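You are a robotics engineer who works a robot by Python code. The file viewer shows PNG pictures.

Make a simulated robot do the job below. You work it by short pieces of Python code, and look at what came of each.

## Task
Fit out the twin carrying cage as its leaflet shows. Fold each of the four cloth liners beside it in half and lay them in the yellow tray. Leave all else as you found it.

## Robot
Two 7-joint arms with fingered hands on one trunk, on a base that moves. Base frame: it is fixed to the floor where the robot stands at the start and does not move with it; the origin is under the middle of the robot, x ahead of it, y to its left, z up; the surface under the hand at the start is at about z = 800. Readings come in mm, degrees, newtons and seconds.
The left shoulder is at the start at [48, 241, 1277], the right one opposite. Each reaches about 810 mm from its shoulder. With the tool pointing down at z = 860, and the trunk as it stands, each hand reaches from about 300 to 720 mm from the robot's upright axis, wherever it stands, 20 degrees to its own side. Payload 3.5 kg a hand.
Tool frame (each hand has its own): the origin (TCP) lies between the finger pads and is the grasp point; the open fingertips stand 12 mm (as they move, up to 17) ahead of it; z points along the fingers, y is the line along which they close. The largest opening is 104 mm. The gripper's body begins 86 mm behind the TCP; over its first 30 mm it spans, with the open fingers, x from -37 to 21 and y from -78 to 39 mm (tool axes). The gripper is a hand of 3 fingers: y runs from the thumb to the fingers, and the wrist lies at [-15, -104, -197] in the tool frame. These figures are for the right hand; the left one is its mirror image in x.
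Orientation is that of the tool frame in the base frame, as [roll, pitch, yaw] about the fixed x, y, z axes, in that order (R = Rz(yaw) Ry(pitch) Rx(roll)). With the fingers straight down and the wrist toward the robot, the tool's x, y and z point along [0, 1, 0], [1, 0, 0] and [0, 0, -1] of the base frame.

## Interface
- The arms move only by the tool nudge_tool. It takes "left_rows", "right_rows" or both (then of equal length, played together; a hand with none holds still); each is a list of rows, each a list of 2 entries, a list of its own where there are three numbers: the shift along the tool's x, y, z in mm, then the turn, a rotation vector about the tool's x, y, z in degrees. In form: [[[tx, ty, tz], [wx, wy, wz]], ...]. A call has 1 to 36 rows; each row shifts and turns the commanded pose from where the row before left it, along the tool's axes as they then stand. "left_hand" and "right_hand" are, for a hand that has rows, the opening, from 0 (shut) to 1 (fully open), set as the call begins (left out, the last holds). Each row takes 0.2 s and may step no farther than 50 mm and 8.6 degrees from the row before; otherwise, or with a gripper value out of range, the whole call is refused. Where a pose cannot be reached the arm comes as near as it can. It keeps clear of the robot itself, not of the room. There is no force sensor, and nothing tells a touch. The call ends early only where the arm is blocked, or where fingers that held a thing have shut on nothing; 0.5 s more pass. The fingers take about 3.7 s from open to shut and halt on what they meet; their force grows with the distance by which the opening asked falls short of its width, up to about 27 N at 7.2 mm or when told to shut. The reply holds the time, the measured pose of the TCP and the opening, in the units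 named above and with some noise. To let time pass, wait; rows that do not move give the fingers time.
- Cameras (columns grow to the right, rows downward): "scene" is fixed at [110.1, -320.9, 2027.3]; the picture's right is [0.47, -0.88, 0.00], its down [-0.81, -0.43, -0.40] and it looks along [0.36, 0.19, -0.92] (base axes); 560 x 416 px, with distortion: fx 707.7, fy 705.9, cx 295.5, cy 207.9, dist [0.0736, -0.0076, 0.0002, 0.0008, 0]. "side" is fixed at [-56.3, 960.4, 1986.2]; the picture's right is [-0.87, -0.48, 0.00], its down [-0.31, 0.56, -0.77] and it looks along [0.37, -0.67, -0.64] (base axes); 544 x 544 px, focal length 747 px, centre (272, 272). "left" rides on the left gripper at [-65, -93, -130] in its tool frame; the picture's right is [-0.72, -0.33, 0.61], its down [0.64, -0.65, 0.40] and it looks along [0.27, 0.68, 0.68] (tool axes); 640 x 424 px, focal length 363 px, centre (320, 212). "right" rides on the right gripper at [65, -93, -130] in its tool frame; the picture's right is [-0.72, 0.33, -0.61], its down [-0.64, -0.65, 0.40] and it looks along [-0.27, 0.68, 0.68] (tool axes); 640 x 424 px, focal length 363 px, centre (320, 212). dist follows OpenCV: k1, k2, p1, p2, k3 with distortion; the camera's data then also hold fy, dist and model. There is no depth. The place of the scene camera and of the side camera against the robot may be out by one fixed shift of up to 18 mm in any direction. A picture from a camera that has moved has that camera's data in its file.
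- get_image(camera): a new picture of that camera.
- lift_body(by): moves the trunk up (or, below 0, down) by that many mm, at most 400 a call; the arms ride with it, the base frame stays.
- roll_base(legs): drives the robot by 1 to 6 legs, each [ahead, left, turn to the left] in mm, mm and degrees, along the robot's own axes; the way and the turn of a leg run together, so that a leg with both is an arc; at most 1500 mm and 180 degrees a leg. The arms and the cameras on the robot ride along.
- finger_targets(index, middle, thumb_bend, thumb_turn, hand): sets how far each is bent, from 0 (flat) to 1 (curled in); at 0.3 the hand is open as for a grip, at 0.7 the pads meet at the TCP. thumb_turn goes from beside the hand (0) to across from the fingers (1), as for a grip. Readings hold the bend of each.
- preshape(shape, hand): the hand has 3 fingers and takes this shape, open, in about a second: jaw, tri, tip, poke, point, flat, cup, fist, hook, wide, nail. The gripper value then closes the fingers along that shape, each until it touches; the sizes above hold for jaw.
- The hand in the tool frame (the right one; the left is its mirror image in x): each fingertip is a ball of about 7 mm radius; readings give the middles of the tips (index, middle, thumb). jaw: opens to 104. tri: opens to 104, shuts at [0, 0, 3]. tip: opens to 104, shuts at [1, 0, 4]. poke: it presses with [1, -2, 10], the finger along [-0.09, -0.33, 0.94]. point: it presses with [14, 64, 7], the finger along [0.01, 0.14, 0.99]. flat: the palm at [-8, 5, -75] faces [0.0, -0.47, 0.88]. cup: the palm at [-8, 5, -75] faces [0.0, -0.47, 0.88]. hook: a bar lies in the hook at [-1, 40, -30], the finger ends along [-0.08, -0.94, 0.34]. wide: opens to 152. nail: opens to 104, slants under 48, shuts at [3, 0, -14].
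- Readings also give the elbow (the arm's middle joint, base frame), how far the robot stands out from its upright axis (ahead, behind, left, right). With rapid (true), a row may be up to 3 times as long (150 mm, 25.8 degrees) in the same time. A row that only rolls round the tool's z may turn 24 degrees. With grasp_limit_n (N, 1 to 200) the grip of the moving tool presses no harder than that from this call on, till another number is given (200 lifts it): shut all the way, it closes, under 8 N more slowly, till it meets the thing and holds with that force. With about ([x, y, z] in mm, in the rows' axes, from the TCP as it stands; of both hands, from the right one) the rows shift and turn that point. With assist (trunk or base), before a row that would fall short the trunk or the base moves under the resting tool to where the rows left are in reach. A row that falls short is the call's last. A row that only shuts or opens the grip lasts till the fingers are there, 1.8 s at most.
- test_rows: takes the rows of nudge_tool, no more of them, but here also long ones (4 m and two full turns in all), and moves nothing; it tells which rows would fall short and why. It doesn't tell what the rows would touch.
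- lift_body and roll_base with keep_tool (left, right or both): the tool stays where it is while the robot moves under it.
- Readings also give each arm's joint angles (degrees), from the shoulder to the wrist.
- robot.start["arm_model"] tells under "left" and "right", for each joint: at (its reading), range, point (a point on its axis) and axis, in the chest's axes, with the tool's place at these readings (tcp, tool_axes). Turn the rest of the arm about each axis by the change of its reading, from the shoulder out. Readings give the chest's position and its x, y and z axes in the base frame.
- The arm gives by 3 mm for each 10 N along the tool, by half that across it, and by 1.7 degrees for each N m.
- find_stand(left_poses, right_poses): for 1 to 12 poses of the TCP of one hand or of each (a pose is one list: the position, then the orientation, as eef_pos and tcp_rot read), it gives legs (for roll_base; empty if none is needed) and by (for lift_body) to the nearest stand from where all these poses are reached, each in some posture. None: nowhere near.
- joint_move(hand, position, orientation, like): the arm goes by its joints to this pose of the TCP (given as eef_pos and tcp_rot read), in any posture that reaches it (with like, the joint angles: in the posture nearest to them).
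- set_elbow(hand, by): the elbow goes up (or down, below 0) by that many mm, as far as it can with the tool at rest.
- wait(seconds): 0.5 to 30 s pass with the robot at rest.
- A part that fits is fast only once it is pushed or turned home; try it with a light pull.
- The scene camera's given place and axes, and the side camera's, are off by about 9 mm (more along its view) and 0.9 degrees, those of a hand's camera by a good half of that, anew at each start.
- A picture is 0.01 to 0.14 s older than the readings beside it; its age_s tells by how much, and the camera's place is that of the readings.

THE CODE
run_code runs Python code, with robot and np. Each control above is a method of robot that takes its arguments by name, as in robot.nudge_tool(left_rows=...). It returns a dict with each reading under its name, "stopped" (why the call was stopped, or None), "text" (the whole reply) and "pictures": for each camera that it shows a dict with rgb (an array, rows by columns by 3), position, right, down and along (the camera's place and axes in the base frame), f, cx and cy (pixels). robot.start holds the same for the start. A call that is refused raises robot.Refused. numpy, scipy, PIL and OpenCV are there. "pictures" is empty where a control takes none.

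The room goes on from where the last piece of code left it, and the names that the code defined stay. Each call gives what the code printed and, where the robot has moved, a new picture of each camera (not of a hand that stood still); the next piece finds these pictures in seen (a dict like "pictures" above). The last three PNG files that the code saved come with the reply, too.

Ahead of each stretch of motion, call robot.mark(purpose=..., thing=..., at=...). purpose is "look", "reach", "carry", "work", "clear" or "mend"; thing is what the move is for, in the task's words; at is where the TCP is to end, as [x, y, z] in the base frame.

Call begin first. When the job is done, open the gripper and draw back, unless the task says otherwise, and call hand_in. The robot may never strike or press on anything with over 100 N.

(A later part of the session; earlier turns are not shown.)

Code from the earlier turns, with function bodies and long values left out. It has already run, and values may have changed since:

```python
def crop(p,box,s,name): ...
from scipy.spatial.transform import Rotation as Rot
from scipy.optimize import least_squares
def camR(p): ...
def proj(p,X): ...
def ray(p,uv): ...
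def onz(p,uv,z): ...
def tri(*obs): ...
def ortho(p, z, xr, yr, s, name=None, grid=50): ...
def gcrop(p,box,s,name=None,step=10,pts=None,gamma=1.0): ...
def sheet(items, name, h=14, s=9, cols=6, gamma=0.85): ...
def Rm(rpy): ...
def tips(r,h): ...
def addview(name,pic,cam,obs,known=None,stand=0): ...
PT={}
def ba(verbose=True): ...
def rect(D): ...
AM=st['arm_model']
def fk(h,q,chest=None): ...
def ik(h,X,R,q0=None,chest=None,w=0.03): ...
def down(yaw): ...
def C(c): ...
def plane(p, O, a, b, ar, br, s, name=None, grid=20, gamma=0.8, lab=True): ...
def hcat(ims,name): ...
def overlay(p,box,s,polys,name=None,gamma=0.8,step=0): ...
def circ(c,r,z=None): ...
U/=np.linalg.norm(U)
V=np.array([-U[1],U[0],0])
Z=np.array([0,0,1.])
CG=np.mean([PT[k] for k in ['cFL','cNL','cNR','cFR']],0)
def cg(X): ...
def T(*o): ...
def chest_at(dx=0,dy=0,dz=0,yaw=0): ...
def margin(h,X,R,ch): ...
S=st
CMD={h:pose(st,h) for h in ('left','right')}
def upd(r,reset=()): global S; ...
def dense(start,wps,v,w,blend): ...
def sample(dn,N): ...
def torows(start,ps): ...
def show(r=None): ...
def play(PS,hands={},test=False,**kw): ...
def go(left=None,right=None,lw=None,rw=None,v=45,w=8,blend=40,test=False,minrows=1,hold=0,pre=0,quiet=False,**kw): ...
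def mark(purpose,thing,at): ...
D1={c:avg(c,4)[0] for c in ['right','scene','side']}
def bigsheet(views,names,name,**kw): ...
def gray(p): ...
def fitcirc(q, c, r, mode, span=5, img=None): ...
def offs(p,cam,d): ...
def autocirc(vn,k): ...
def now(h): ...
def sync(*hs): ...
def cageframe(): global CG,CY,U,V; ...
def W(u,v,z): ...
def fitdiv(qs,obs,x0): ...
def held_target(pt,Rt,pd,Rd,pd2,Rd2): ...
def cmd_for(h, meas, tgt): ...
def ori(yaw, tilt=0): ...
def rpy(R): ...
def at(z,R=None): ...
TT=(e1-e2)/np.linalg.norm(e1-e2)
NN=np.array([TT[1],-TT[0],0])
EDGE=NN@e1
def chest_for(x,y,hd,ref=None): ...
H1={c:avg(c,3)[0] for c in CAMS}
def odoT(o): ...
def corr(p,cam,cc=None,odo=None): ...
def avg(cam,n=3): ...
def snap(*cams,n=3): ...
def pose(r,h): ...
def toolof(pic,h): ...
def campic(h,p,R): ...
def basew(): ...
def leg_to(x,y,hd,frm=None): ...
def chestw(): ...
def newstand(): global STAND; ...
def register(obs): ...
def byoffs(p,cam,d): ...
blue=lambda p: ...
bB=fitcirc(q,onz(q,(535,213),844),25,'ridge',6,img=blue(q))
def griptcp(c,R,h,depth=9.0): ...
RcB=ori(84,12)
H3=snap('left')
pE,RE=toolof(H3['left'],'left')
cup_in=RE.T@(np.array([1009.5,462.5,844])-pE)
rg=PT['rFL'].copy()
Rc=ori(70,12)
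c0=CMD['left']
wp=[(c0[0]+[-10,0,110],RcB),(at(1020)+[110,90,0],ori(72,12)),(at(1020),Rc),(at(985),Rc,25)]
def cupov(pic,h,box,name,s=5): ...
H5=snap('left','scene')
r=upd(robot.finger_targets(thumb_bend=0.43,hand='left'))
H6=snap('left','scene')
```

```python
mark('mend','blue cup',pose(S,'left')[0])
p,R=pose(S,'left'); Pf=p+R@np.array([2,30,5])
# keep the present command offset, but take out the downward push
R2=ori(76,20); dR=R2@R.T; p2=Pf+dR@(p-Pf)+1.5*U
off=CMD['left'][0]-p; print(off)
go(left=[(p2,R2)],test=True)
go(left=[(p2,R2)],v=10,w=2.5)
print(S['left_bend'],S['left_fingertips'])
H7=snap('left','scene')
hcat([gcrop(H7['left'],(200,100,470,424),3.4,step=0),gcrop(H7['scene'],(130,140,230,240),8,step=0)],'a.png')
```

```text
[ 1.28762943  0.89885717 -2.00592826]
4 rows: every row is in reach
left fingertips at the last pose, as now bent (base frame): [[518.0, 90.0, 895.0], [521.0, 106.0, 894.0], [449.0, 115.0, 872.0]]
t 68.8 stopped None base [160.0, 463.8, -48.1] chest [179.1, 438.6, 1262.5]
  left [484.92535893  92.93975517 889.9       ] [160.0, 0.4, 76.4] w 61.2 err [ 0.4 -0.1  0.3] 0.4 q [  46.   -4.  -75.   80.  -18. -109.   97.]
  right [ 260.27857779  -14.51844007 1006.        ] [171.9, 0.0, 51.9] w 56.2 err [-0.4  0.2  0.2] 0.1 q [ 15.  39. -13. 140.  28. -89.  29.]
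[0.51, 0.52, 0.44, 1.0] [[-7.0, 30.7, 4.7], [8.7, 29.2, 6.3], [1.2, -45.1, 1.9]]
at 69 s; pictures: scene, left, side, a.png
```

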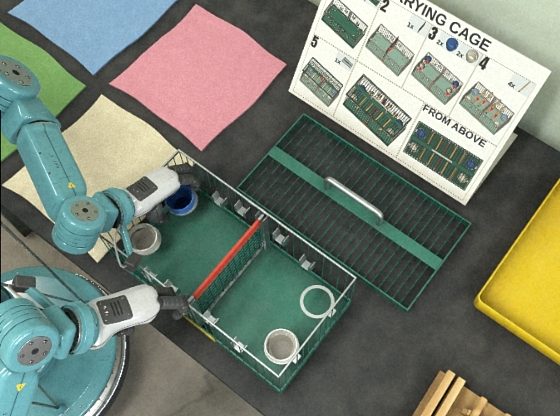

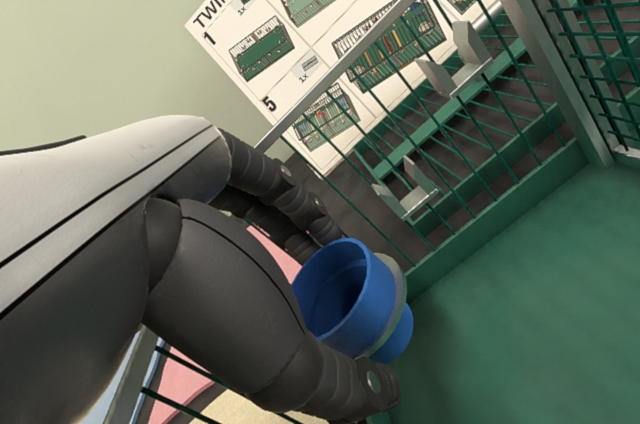

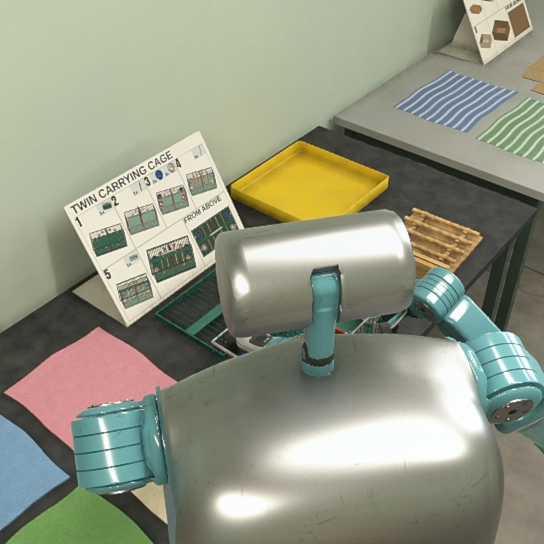

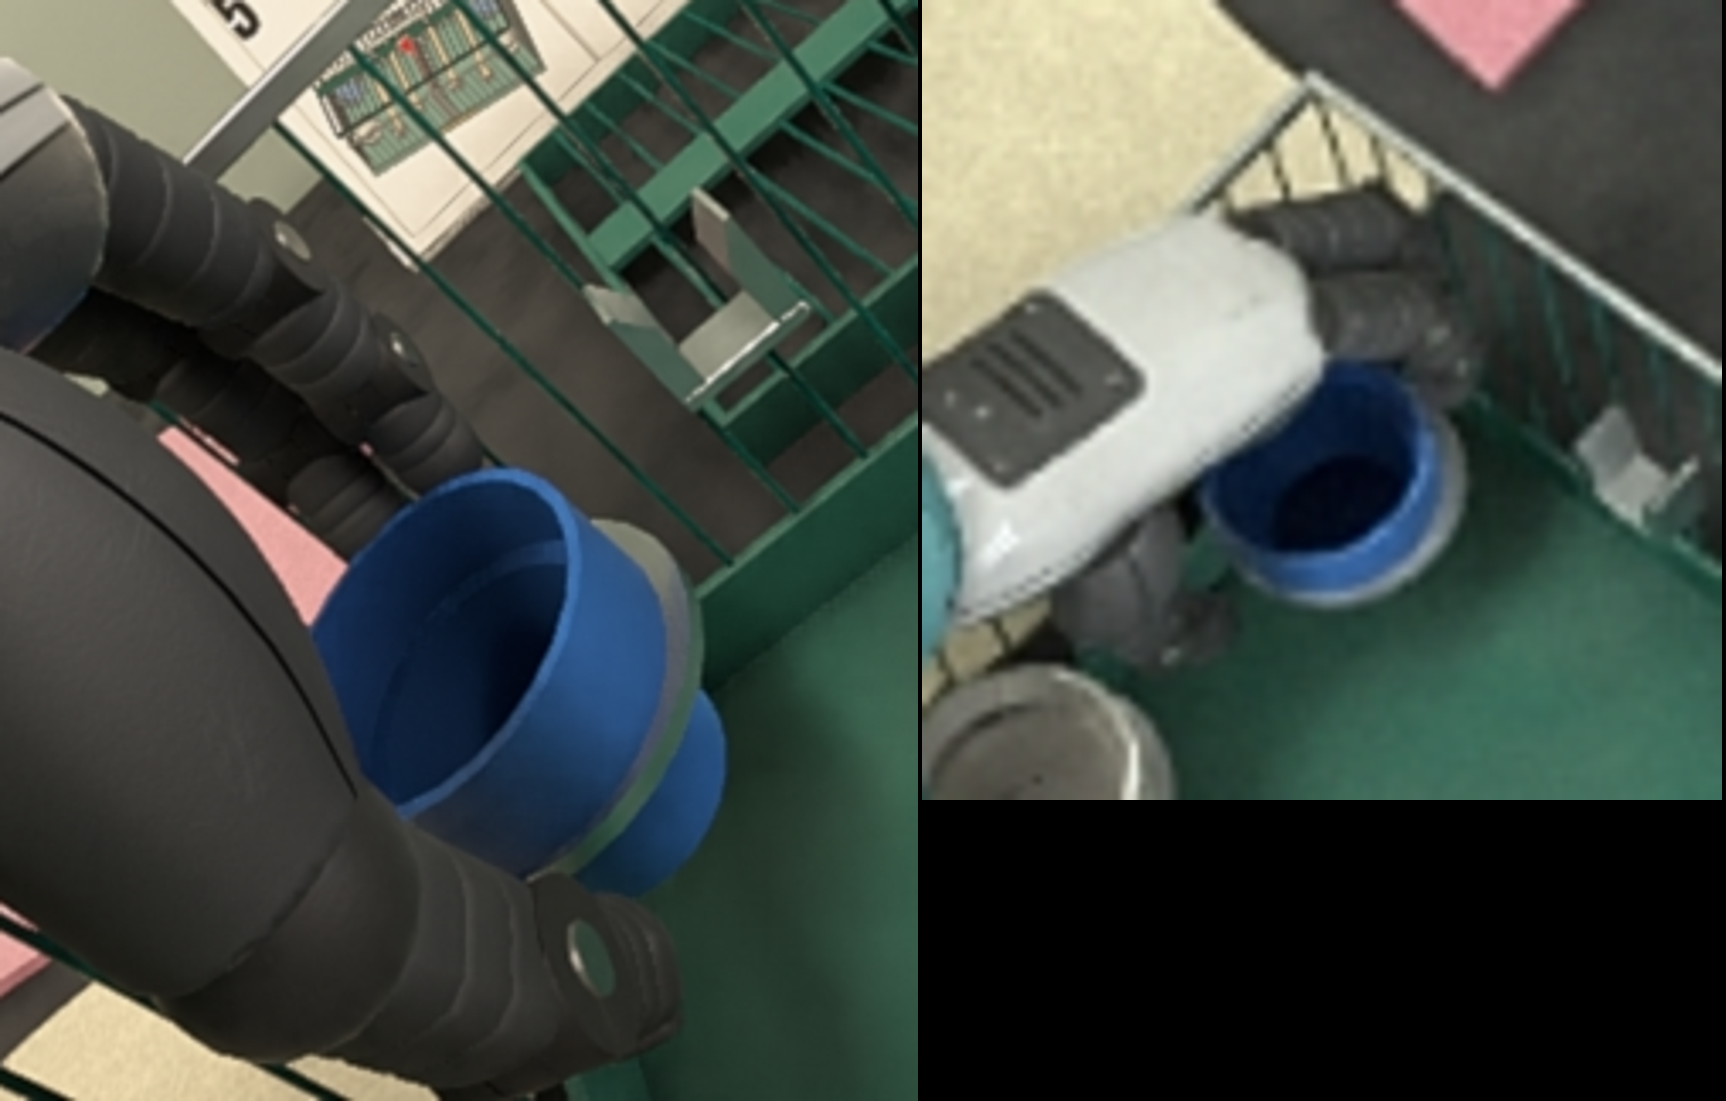

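```python
sync('left'); p,R=CMD['left']
mark('clear','blue cup',p+[0,0,110])
wp=[(p+[0,0,14],R,12),(p+[0,0,45]-6*U,R,25),(p+[0,0,90]-6*U,ori(70,17)),(p+[50,40,125],ori(66,12))]
r=go(left=wp,test=True,blend=[5,10,20])
if 'every row' in r['text']:
    go(left=wp,blend=[5,10,20])
    H8=snap('left','scene','right')
    gcrop(H8['scene'],(90,130,380,400),4.5,'a.png',gamma=0.8)
```

```text
7 rows: every row is in reach
left fingertips at the last pose, as now bent (base frame): [[566.0, 125.0, 1016.0], [571.0, 140.0, 1015.0], [501.0, 162.0, 1003.0]]
t 70.7 stopped None base [160.0, 463.8, -48.1] chest [179.1, 438.6, 1262.6]
  left [ 535.7643123   132.73637337 1014.8       ] [168.0, 0.0, 66.1] w 59.0 err [ 0.7 -0.  -0.7] 0.2 q [  42.    3.  -49.  110.  -18. -115.   60.]
  right [ 260.27797964  -14.61843829 1005.8       ] [171.9, -0.1, 51.9] w 56.2 err [-0.4  0.1  0. ] 0.0 q [ 15.  39. -13. 140.  28. -89.  29.]
at 71 s; pictures: scene, left, side, a.png
```

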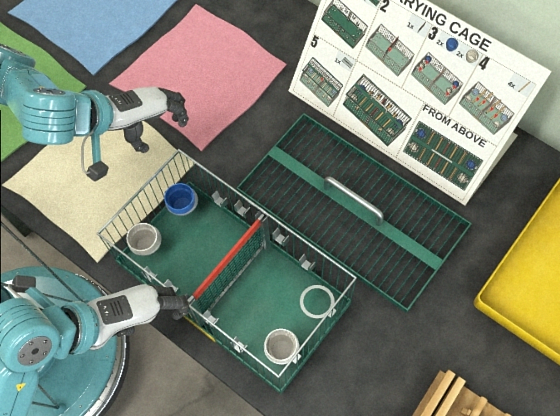

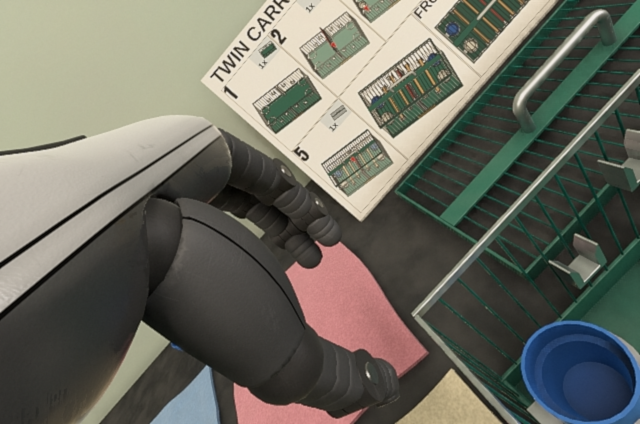

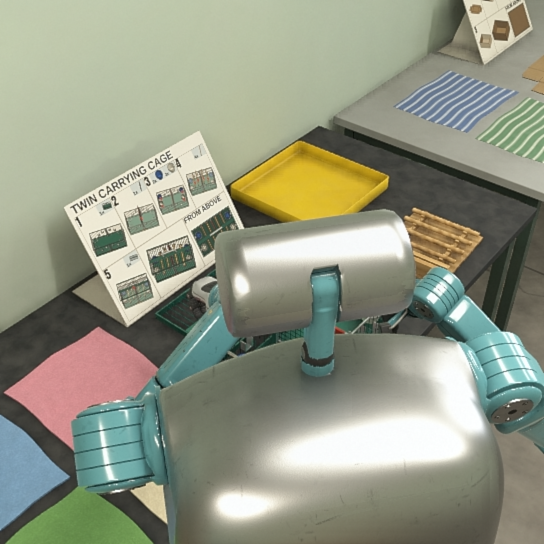

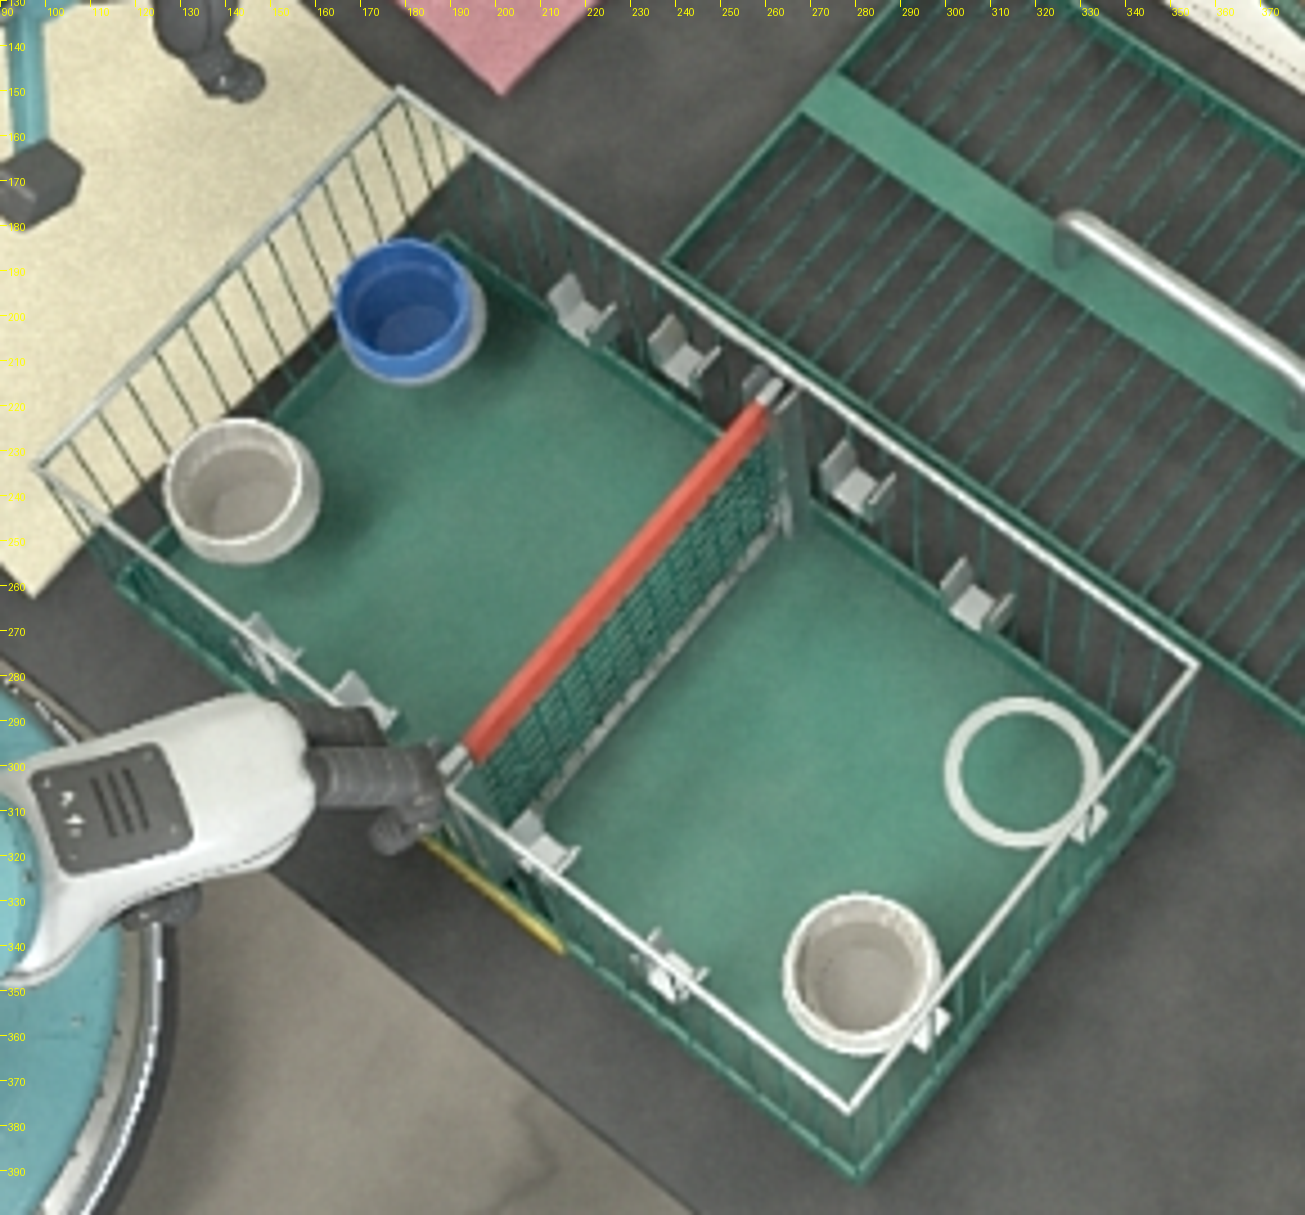

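```python
CK=['cFL','cNL','cNR','cFR','rFL','rNL','rFR','rNR']
CLOC={'cFL':(98.2,188.5,949.4),'cNL':(-98.2,188.5,949.4),'cNR':(-98.2,-188.5,949.4),'cFR':(98.2,-188.5,949.4),'rFL':(48,152.3,875.7),'rNL':(-48,152.3,875.7),'rFR':(48,-152.3,875.7),'rNR':(-48,-152.3,875.7)}
print({k:cg(PT[k]) for k in CK})
CG0=CG.copy(); CY0=CY
def setcage(x,y,yaw):
    global CG,CY,U,V
    CG=np.array([x,y,0.]); CY=yaw; U=np.array([np.cos(np.radians(yaw)),np.sin(np.radians(yaw)),0]); V=np.array([-U[1],U[0],0])
    for k in CK: PT[k]=W(*CLOC[k])
def fitcage(obs):
    def f(x):
        setcage(*x); return np.concatenate([proj(q,W(*(CLOC[k] if isinstance(k,str) else k)))-uv for q,k,uv in obs])
    s=least_squares(f,[CG[0],CG[1],CY]); f(s.x); print('cage',np.round(s.x,2),'res',np.round(s.fun,1),'moved',np.round(CG-CG0,1),round(CY-CY0,1))
q=corr(H8['scene'],'scene'); ql=corr(H8['left'],'left')
ob=[(q,'cFL',(178.9,150.0)),(q,'cNL',(98.2,233.8)),(q,'cNR',(278.4,376.4)),(q,'cFR',(355.8,277.6))]
fitcage(ob)
c1=fitcirc(q,PT['rFR'],29,'down')[0]; c2=fitcirc(q,PT['rFR'],23,'up')[0]; print(c1-PT['rFR'],c2-PT['rFR'])
fitcage(ob+[(q,'rFR',proj(q,(c1+c2)/2))]*2)
print(proj(ql,PT['cFL']))
tgB=griptcp(bB[0],RcB,'left',9.3)
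mark('reach','blue cup',tgB)
wp=[(tgB+[-90,-30,150],ori(80,12)),(tgB+[-8,0,50],RcB)]
go(left=wp,lw=74,blend=80)
H9=snap('left'); q=corr(H9['left'],'left'); b2=fitcirc(q,bB[0],25,'ridge',6,img=blue(q)); print(b2,bB,S['left_fingertips'])
```

```text
{'cFL': array([ 98.2, 188.3, 949.4]), 'cNL': array([-98.4, 188.4, 949.4]), 'cNR': array([ -98.4, -188.8,  949.2]), 'cFR': array([  98.3, -188.9,  949.6]), 'rFL': array([ 48.4, 152.5, 875.6]), 'rNL': array([-47.7, 152.8, 875.6]), 'rFR': array([  47.9, -152.1,  875.7]), 'rNR': array([ -48.3, -152.2,  875.7])}
cage [410.63 -45.72 -10.47] res [-0.1  0.3  0.1 -0.3  0.3 -0.2 -0.4  0.2] moved [-10.    2.4   0. ] -4.4
[0.07957046 0.09696785 0.        ] [0.00850085 0.08100392 0.        ]
cage [410.64 -45.69 -10.46] res [-0.1  0.3  0.1 -0.3  0.3 -0.2 -0.4  0.2  0.   0.   0.   0. ] moved [-10.    2.5   0. ] -4.4
[414.61176516 315.32357139]
t 74.0 stopped None base [160.0, 463.8, -48.1] chest [178.9, 438.7, 1262.8]
  left [987.80856213 372.83676113 888.        ] [168.0, 0.0, 84.0] w 74.9 err [ 0.6  0.1 -0.4] 0.3 q [ 43.  36. -15.  52.   7. -49.  42.]
  right [ 260.27857779  -14.51844007 1006.        ] [171.9, 0.0, 51.9] w 56.2 err [-0.4  0.2  0.2] 0.1 q [ 15.  39. -13. 140.  28. -89.  29.]
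(array([995.26236328, 374.61436792, 844.        ]), 25.450826947561072, 63) (array([994.59395845, 374.04225198, 844.        ]), 25.22824011878903, 72) [[-6.0, 44.2, 3.4], [10.8, 44.4, 4.2], [0.2, -44.6, 3.4]]
at 74 s; pictures: scene, left, side
```

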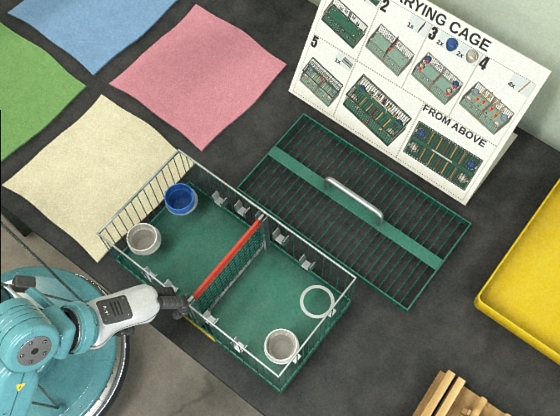

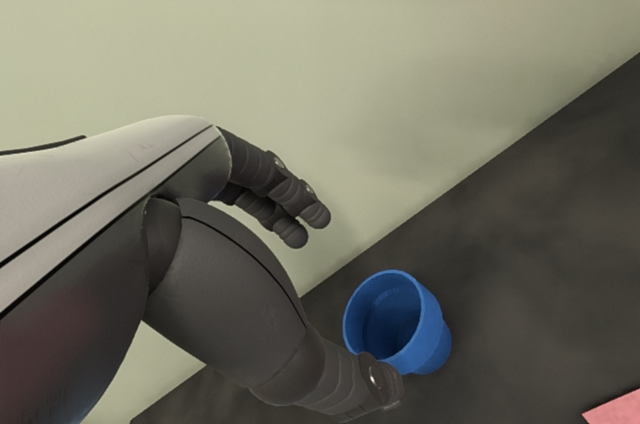

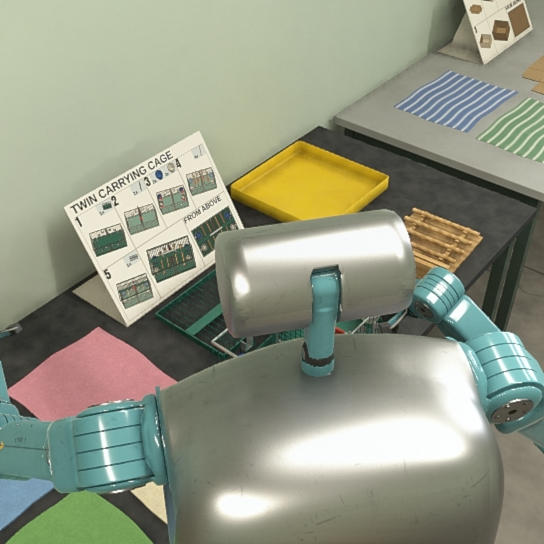

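```python
sync('left')
tgB=griptcp(b2[0],RcB,'left',9.3)
go(left=[(tgB+[-1,0,25],RcB),(tgB,RcB)],v=28,blend=12,quiet=True)
go(left=[],lw=0,grasp_limit_n=9,minrows=2)
print(S['left_fingertips'])
H10=snap('left'); q=corr(H10['left'],'left')
pE,RE=toolof(H10['left'],'left'); cup_in=RE.T@(b2[0]-pE); ax_in=RE.T@Z; print(cup_in)
i1=overlay(q,(220,170,440,400),3.5,[circ(b2[0],25),circ(b2[0],26,826),circ(b2[0],19,803)])
hcat([i1,gcrop(H1['side'],(400,195,500,285),9,step=10)],'a.png')
hcat([plane(corr(H1['side'],'side'),[0,0,835],[0,-1,0],[-1,0,0],(400,700),(-460,-170),2.6),plane(corr(D1['right'],'right'),[0,0,835],[0,-1,0],[-1,0,0],(400,700),(-460,-170),2.6)],'b.png')
```

```text
t 77.1 stopped None base [160.0, 463.8, -48.1] chest [178.9, 438.7, 1262.8]
  left [995.01142408 373.2936853  837.9       ] [167.9, 0.0, 84.5] w 44.3 err [-0.9 -0.  -0.5] 0.2 q [ 49.  32. -16.  33.   2. -36.  44.]
  right [ 260.17857958  -14.51784192 1005.9       ] [171.9, 0.0, 51.9] w 56.2 err [-0.5  0.2  0.1] 0.1 q [ 15.  39. -13. 140.  28. -89.  29.]
[[-6.2, 28.1, 3.7], [10.9, 27.3, 4.2], [0.0, -33.0, 3.1]]
[ 1.39371748  1.22718053 -5.73635997]
at 77 s; pictures: scene, left, side, a.png, b.png
```

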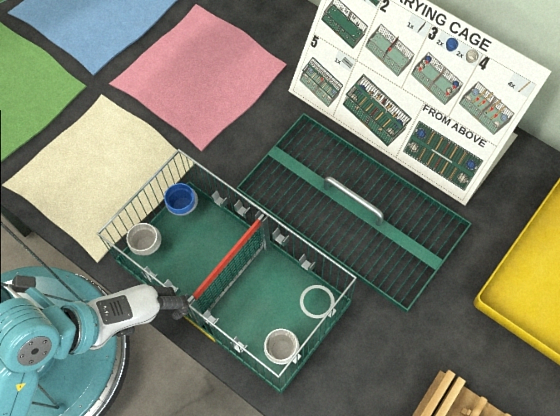

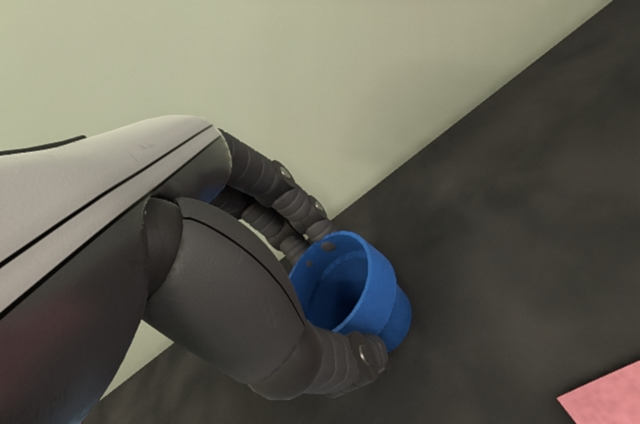

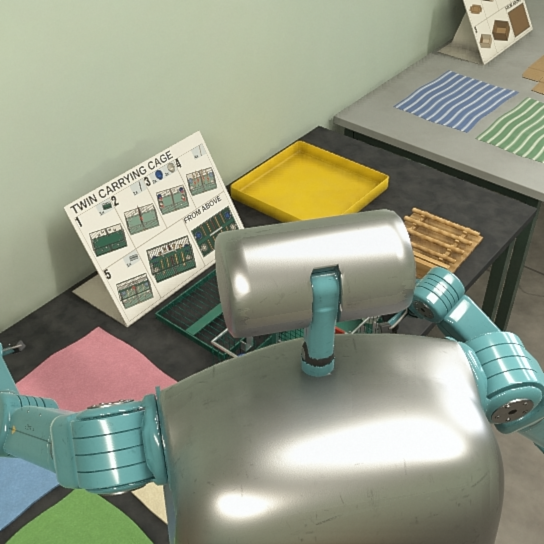

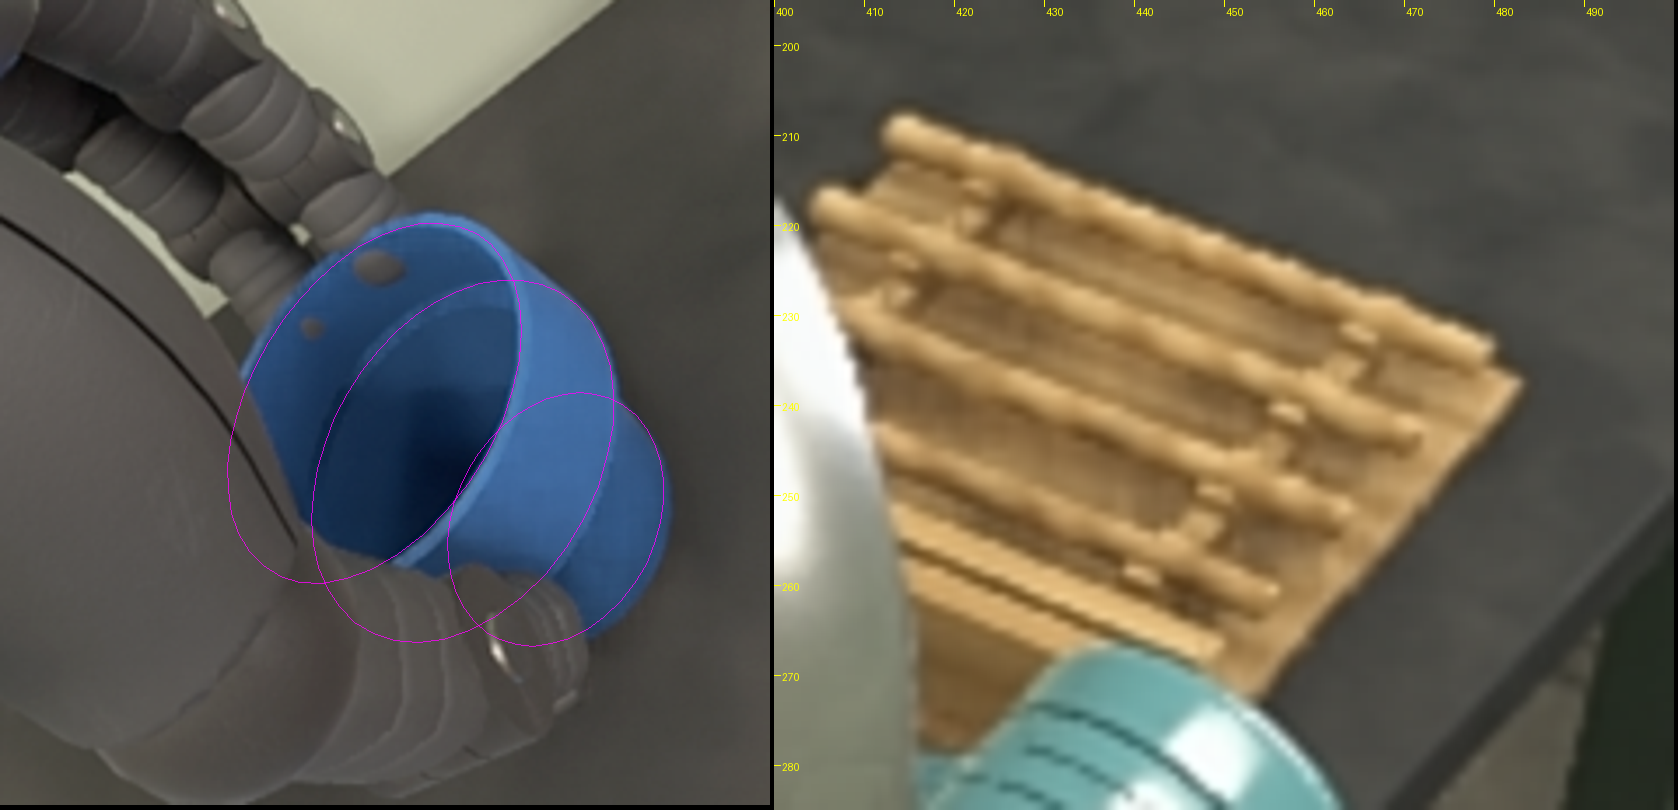

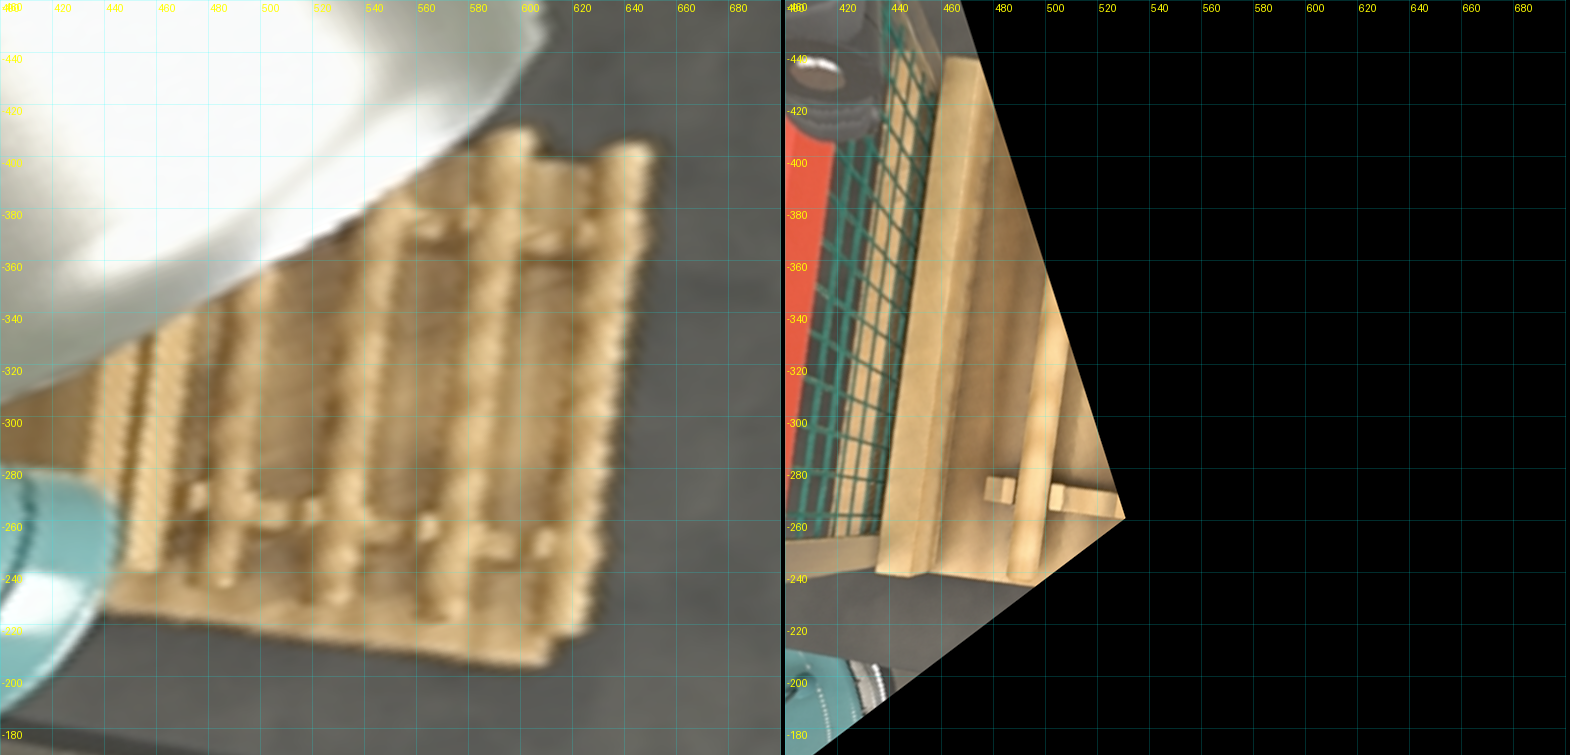

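```python
def chest_model(x,y,hd,z):
    cx=np.interp(z,[1263,1278.4,1368.5],[30.1,26.6,11.4]); pt=np.interp(z,[1263,1278.4,1368.5],[4.8,4.4,1.96])
    Rz=Rot.from_euler('z',hd,degrees=True).as_matrix(); Ry=Rot.from_euler('y',pt,degrees=True).as_matrix()
    return {'chest position':Rz@np.array([cx,0,z])+[x,y,0],'chest axes':(Rz@Ry).T}
def ikm(h,X,R,ch,m=8):
    rg=np.array(AM[h]['range']); q0=np.array([35,25,-25,95,30,-80,10.])
    def f(q):
        x,r,_=fk(h,q,ch); return np.r_[x-X,np.degrees(Rot.from_matrix(r@R.T).as_rotvec())*3,0.01*(q-q0)]
    s=least_squares(f,q0,bounds=(rg[:,0]+m,rg[:,1]-m),max_nfev=40)
    return s.x,np.linalg.norm(s.fun[:6])
PER=[np.array([332,-504,830.])+i*np.array([-5.95,-44.6,0]) for i in range(4)]
yc=180+CY
SETS=[('left',W(48,-152,893),ori(92+CY,19)),('left',W(48,-152,1015),ori(92+CY,19)),
('right',PER[0]+4*Z,ori(172.4,0)),('right',PER[3]+4*Z,ori(172.4,0)),('right',PER[0]+170*Z,ori(172.4,0)),
('right',W(0,98,878),ori(yc,0)),('right',W(0,43,912),ori(yc,-10)),('right',W(0,-43,1000),ori(yc,22)),('right',W(0,-43,912),ori(yc,22)),
('right',np.array([648,-160,862.]),ori(80,0)),('right',W(0,0,1030),ori(80,0))]
for z in (1263,1320):
  for hd in (0,-10,-22):
    for t in (-20,-80,-140,-200):
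        b=NN*(EDGE-265)+TT*t; ch=chest_model(b[0],b[1],hd,z)
        print(z,hd,t,[int(round(ikm(h,X,R,ch)[1])) for h,X,R in SETS])
```

```text
1263 0 -20 [1, 2, 0, 9, 0, 0, 0, 0, 0, 0, 0]
1263 0 -80 [0, 0, 0, 0, 0, 0, 0, 0, 0, 0, 0]
1263 0 -140 [0, 0, 0, 0, 0, 0, 0, 0, 0, 11, 0]
1263 0 -200 [0, 0, 0, 0, 0, 30, 10, 0, 0, 37, 6]
1263 -10 -20 [0, 0, 0, 19, 0, 0, 0, 0, 0, 1, 0]
1263 -10 -80 [0, 0, 0, 0, 0, 0, 0, 0, 0, 20, 0]
1263 -10 -140 [0, 0, 0, 0, 0, 31, 12, 0, 0, 45, 4]
1263 -10 -200 [0, 0, 0, 0, 0, 72, 50, 0, 0, 75, 41]
1263 -22 -20 [0, 0, 0, 38, 0, 6, 0, 0, 0, 43, 0]
1263 -22 -80 [0, 0, 0, 16, 0, 41, 23, 0, 0, 67, 7]
1263 -22 -140 [0, 0, 0, 0, 0, 80, 59, 0, 0, 95, 44]
1263 -22 -200 [0, 10, 0, 0, 0, 123, 98, 0, 0, 128, 82]
1320 0 -20 [7, 0, 0, 27, 0, 0, 0, 0, 0, 0, 0]
1320 0 -80 [0, 0, 0, 3, 0, 0, 0, 0, 0, 14, 0]
1320 0 -140 [0, 0, 0, 0, 0, 8, 0, 0, 0, 35, 0]
1320 0 -200 [0, 0, 0, 0, 0, 46, 21, 0, 0, 61, 7]
1320 -10 -20 [0, 0, 0, 38, 0, 0, 0, 0, 0, 26, 0]
1320 -10 -80 [0, 0, 0, 15, 0, 8, 0, 0, 0, 45, 0]
1320 -10 -140 [0, 0, 0, 0, 0, 45, 22, 0, 0, 69, 4]
1320 -10 -200 [0, 0, 0, 0, 0, 86, 59, 0, 0, 98, 41]
1320 -22 -20 [0, 0, 10, 57, 0, 18, 0, 0, 0, 67, 0]
1320 -22 -80 [0, 0, 0, 36, 0, 53, 31, 0, 0, 90, 5]
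1320 -22 -140 [0, 0, 0, 17, 0, 91, 66, 0, 0, 117, 42]
1320 -22 -200 [0, 0, 0, 0, 0, 133, 105, 0, 9, 149, 80]
at 77 s; pictures: none, as the robot has not moved
```

```python
def rel_to_now(X,R,stand):
    # world pose that the hand must have now so that it is at (X,R) once the base is at stand
    bx,by,bh=basew(); Rz=Rot.from_euler('z',bh-stand[2],degrees=True).as_matrix()
    return Rz@(np.asarray(X,float)-[stand[0],stand[1],0])+[bx,by,0],Rz@R
def arc_pts(leg,frm=None):
    bx,by,bh=frm or basew(); out=[]
    for i in range(20):
        a=np.radians(bh+leg[2]*(i+.5)/20); bx+=(leg[0]*np.cos(a)-leg[1]*np.sin(a))/20; by+=(leg[0]*np.sin(a)+leg[1]*np.cos(a))/20
        out.append((bx,by,bh+leg[2]*(i+1)/20))
    return np.array(out)
b=NN*(EDGE-265)+TT*(-85); ST2=(b[0],b[1],0.); lg=leg_to(*ST2); print(ST2,lg,np.round(EDGE-arc_pts(lg)[:,:2]@NN[:2]))
rg=PT['rFR'].copy(); Rc=ori(92+CY,19)
mark('carry','blue cup',at(899))
c0=CMD['left']
Lp=rel_to_now(at(1025)+[0,15,0],ori(92+CY,15),ST2); Rp=rel_to_now(PER[0]+[0,0,175],ori(172.4,5),ST2); print(Lp[0],Rp[0])
wl=[(c0[0]+[-15,0,120],RcB),((700,260,1025),ori(62,13)),Lp]; wr=[Rp]
r=go(left=wl,right=wr,test=True,blend=[70,120])
if 'every row' in r['text']:
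    go(left=wl,right=wr,blend=[70,120],rw=34)
```

```text
(-13.830772800489973, -83.87439822564443, 0.0) [67.4071395279301, -578.1008399265679, 48.442717359069356] [206. 220. 233. 244. 254. 264. 272. 278. 284. 288. 292. 294. 294. 294. 292. 289. 285. 279. 273. 265.]
[ 371.64593965   51.15025495 1019.17663419] [  71.71906441  -82.87118362 1005.        ]
20 rows: every row is in reach
left fingertips at the last pose, as now bent (base frame): [[389.0, 31.0, 1023.0], [403.0, 41.0, 1023.0], [361.0, 84.0, 1008.0]]
right fingertips at the last pose, as now bent (base frame): [[104.0, -49.0, 1004.0], [113.0, -63.0, 1004.0], [47.0, -95.0, 999.0]]
t 81.6 stopped None base [160.0, 463.8, -48.1] chest [178.9, 438.8, 1263.0]
  left [ 372.35401287   47.91229636 1019.2       ] [165.3, -0.1, 33.6] w 43.6 err [ 0.7 -3.2  0. ] 0.4 q [  52.   -6.  -69.  104.   -4. -101.   62.]
  right [  70.8674402   -82.68669483 1005.1       ] [175.3, -0.2, 124.4] w 34.6 err [-0.9  0.2  0.1] 0.4 q [  1.  66.  15.  98. 108. -94. -75.]
at 82 s; pictures: scene, right, left, side
```

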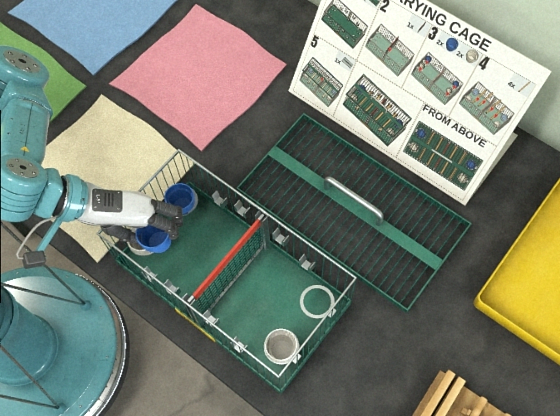

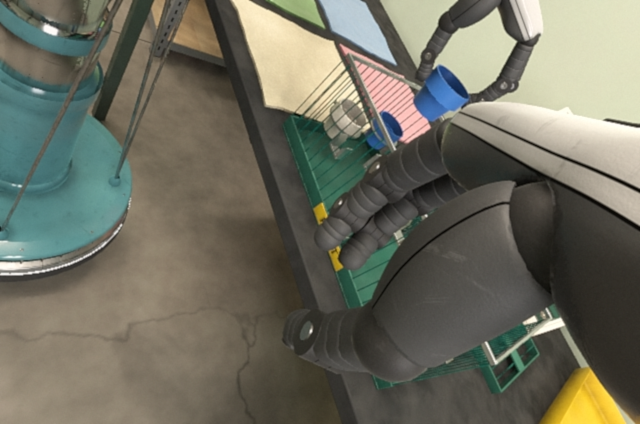

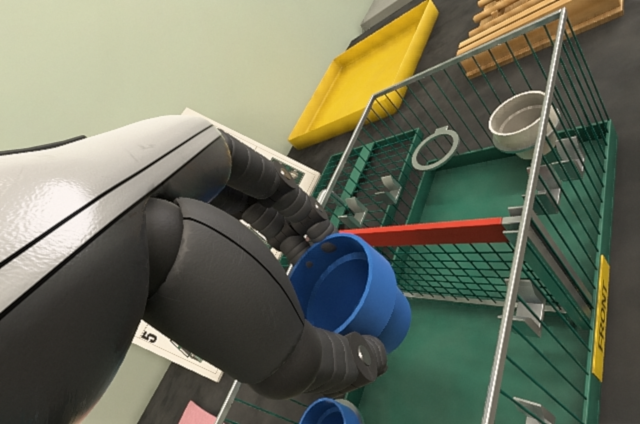

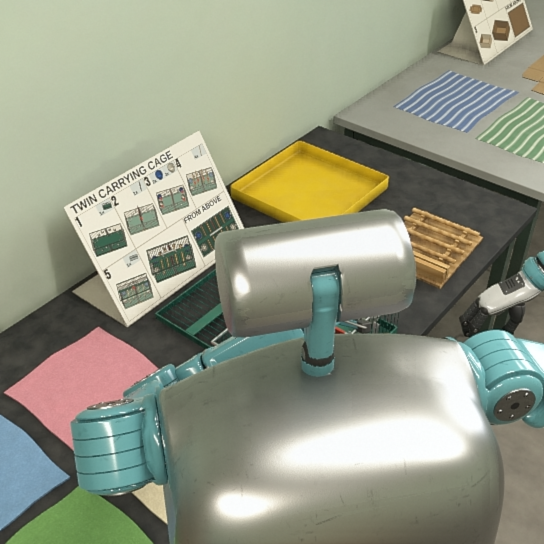

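```python
J0=snap('right','left'); p,R=toolof(J0['left'],'left')
plane(corr(J0['right'],'right'),p,R[:,1],R[:,2],(-90,90),(-130,50),6,'a.png',grid=10)
r=upd(robot.roll_base(legs=[leg_to(*ST2)])); newstand(); sync(); show()
J1=snap()
its=bigsheet({'l':(J1['left'],'left'),'r':(J1['right'],'right')},['lfBL','lfBR','ldFL','ldFR','cFL','cFR','cNR','crNR'],'b.png',h=25,s=5)
```

```text
t 85.0 stopped None base [-11.8, -88.3, 0.5] chest [20.0, -85.5, 1263.0]
  left [ 430.7970416  -195.84164184 1019.7       ] [165.3, 0.0, 82.5] w 43.6 err [-0.1  0.2 -0.4] 0.1 q [  52.   -6.  -68.  104.   -4. -101.   62.]
  right [ 330.82120036 -509.14924017 1005.5       ] [175.0, 0.0, 173.3] w 34.6 err [0.  0.2 0.3] 0.0 q [  1.  66.  15.  98. 108. -94. -75.]
at 85 s; pictures: scene, right, left, side, a.png, b.png
```

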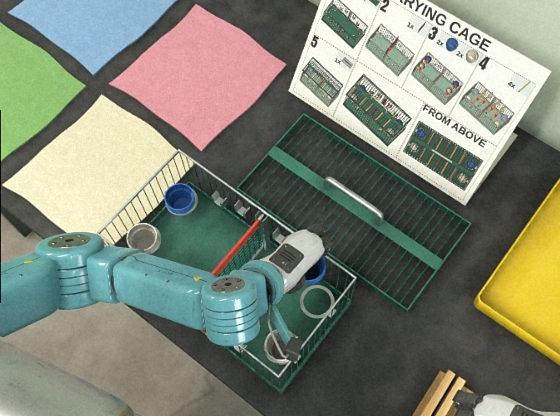

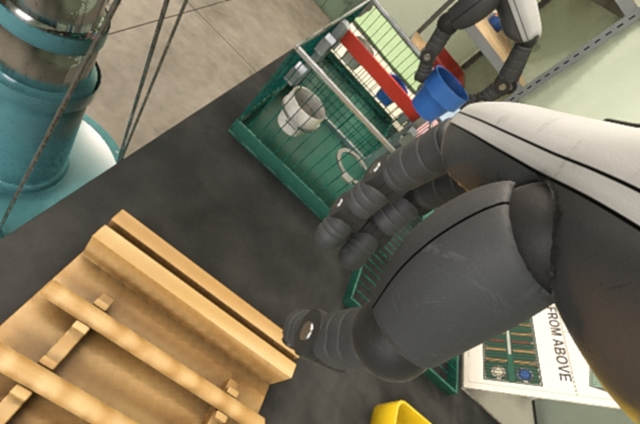

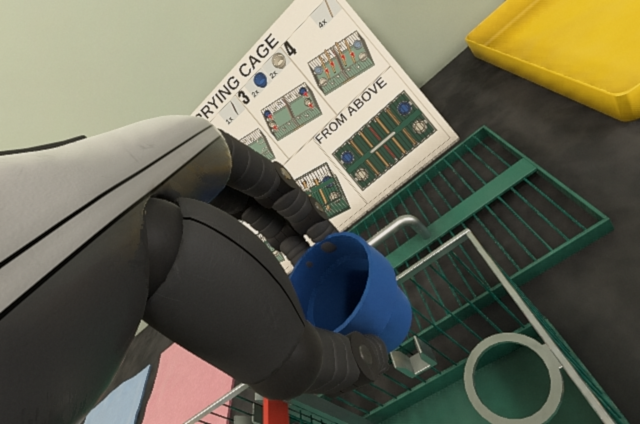

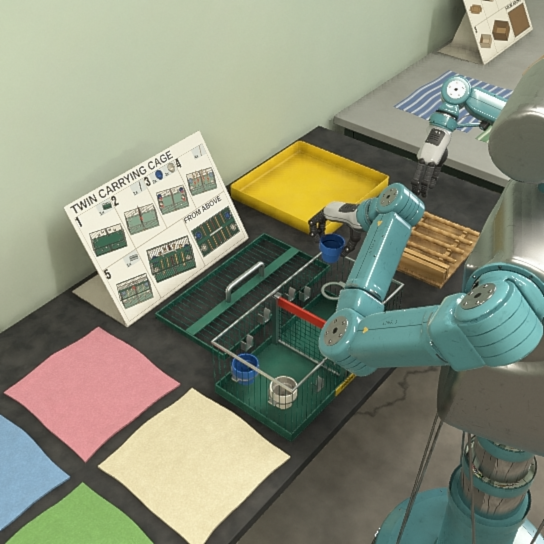

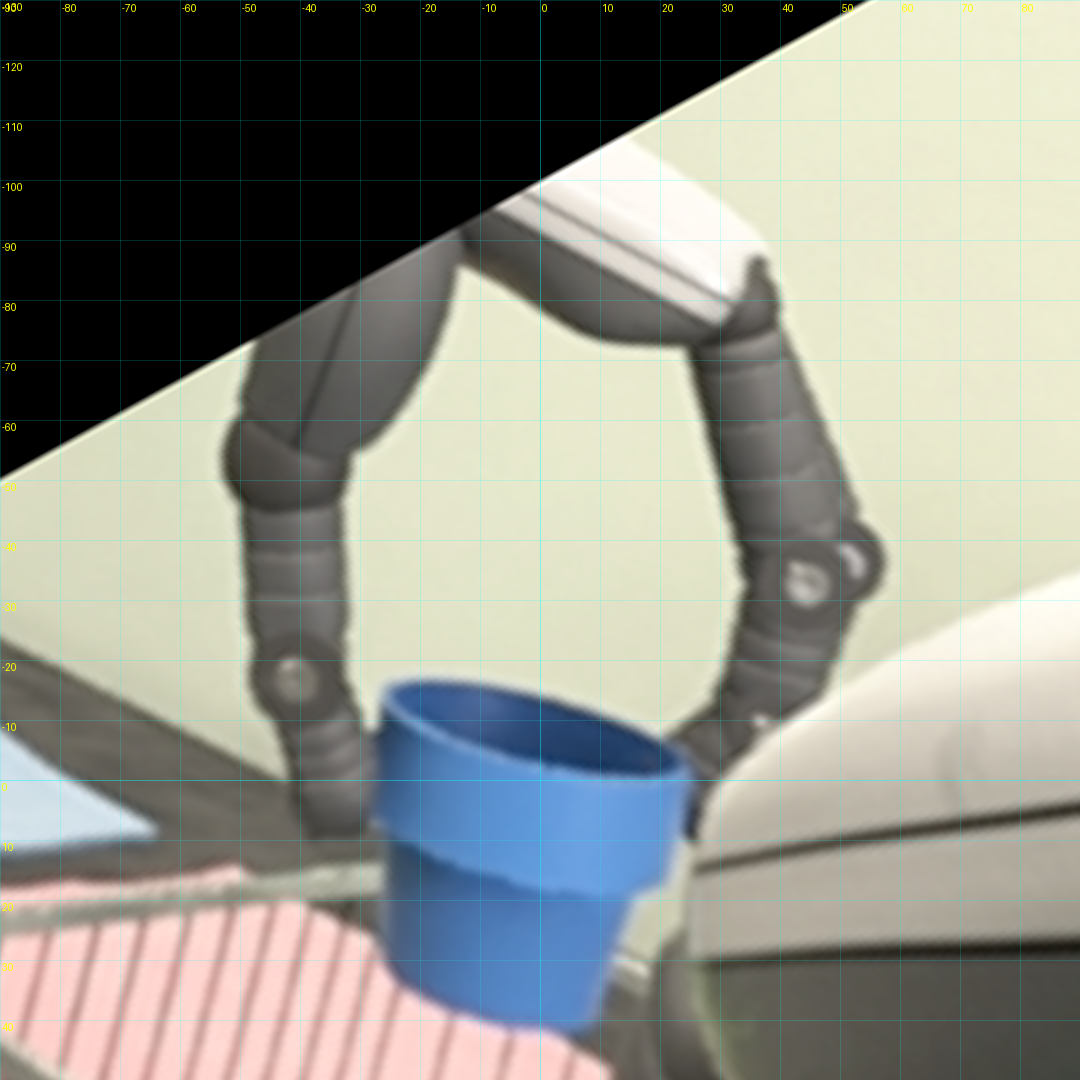

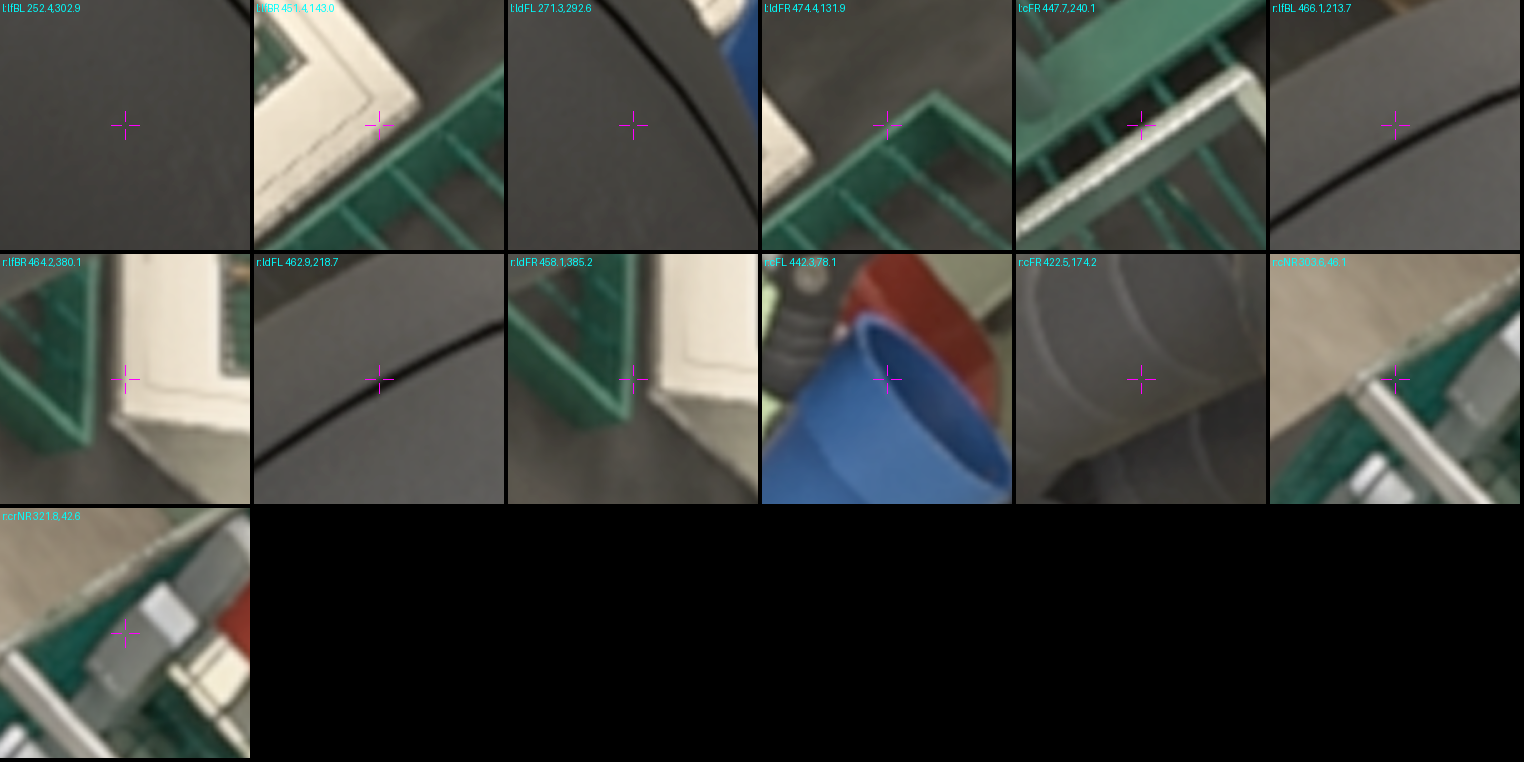

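```python
def byoffs(p,cam,d,s=9.):
    q=corr(p,cam); return [(p,cam,PT[k],proj(q,PT[k])+np.array(o)/s) for k,o in d.items()]
ob=byoffs(J1['left'],'left',{'lfBR':(42,-20),'ldFR':(48,-30),'cFR':(102,-51)},5)+byoffs(J1['right'],'right',{'lfBR':(-13,41),'ldFR':(-7,38),'cNR':(-31,2)},5)
register(ob)
q=corr(J1['left'],'left'); c1=fitcirc(q,rg,29,'down'); c2=fitcirc(q,rg,23,'up'); print(c1,c2,rg)
register(ob+[(J1['left'],'left',rg,proj(q,(c1[0]+c2[0])/2))]*2)
def cupov(pic,h,box,name,s=5):
    q=corr(pic,h); p3,R3=toolof(pic,h); cc=p3+R3@cup_in; ax=R3@ax_in; print('cup expected',np.round(cc,1),'ring',np.round(rg,1))
    Ra=Rot.align_vectors([ax],[Z])[0].as_matrix()
    cs=[cc+(circ((0,0,z),r))@Ra.T for r,z in((25,0),(26,-18),(19,-41))]
    return overlay(q,box,s,cs+[circ(rg,r) for r in(23,29)]+[[PT[k] for k in('cFL','cFR','cNR')]],name)
cupov(J1['left'],'left',(260,180,640,424),'a.png',4)
```

```text
odo [-0.41  5.11 -0.43] res [ 0.2 -1.4  0.1  0.  -0.1  0.4  1.2 -1.1 -0.2  0.2 -0.4  0.5]
base [-12.9 -83.1   0.1]
(array([ 430.07848667, -202.2395685 ,  875.7       ]), 29.226361448633522, 52) (array([ 429.98734695, -202.15364906,  875.7       ]), 23.290628452132406, 66) [ 430.1803272  -204.17862181  875.7       ]
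odo [-1.32  1.69 -0.17] res [ 0.5 -1.2  0.3  0.3 -1.5  2.   0.9 -1.3 -0.6 -0.2 -0.  -0.3  0.5 -0.7  0.5 -0.7]
base [-13.4 -86.6   0.3]
cup expected [ 436.2 -183.4 1025.9] ring [ 430.2 -204.2  875.7]
at 85 s; pictures: a.png
```

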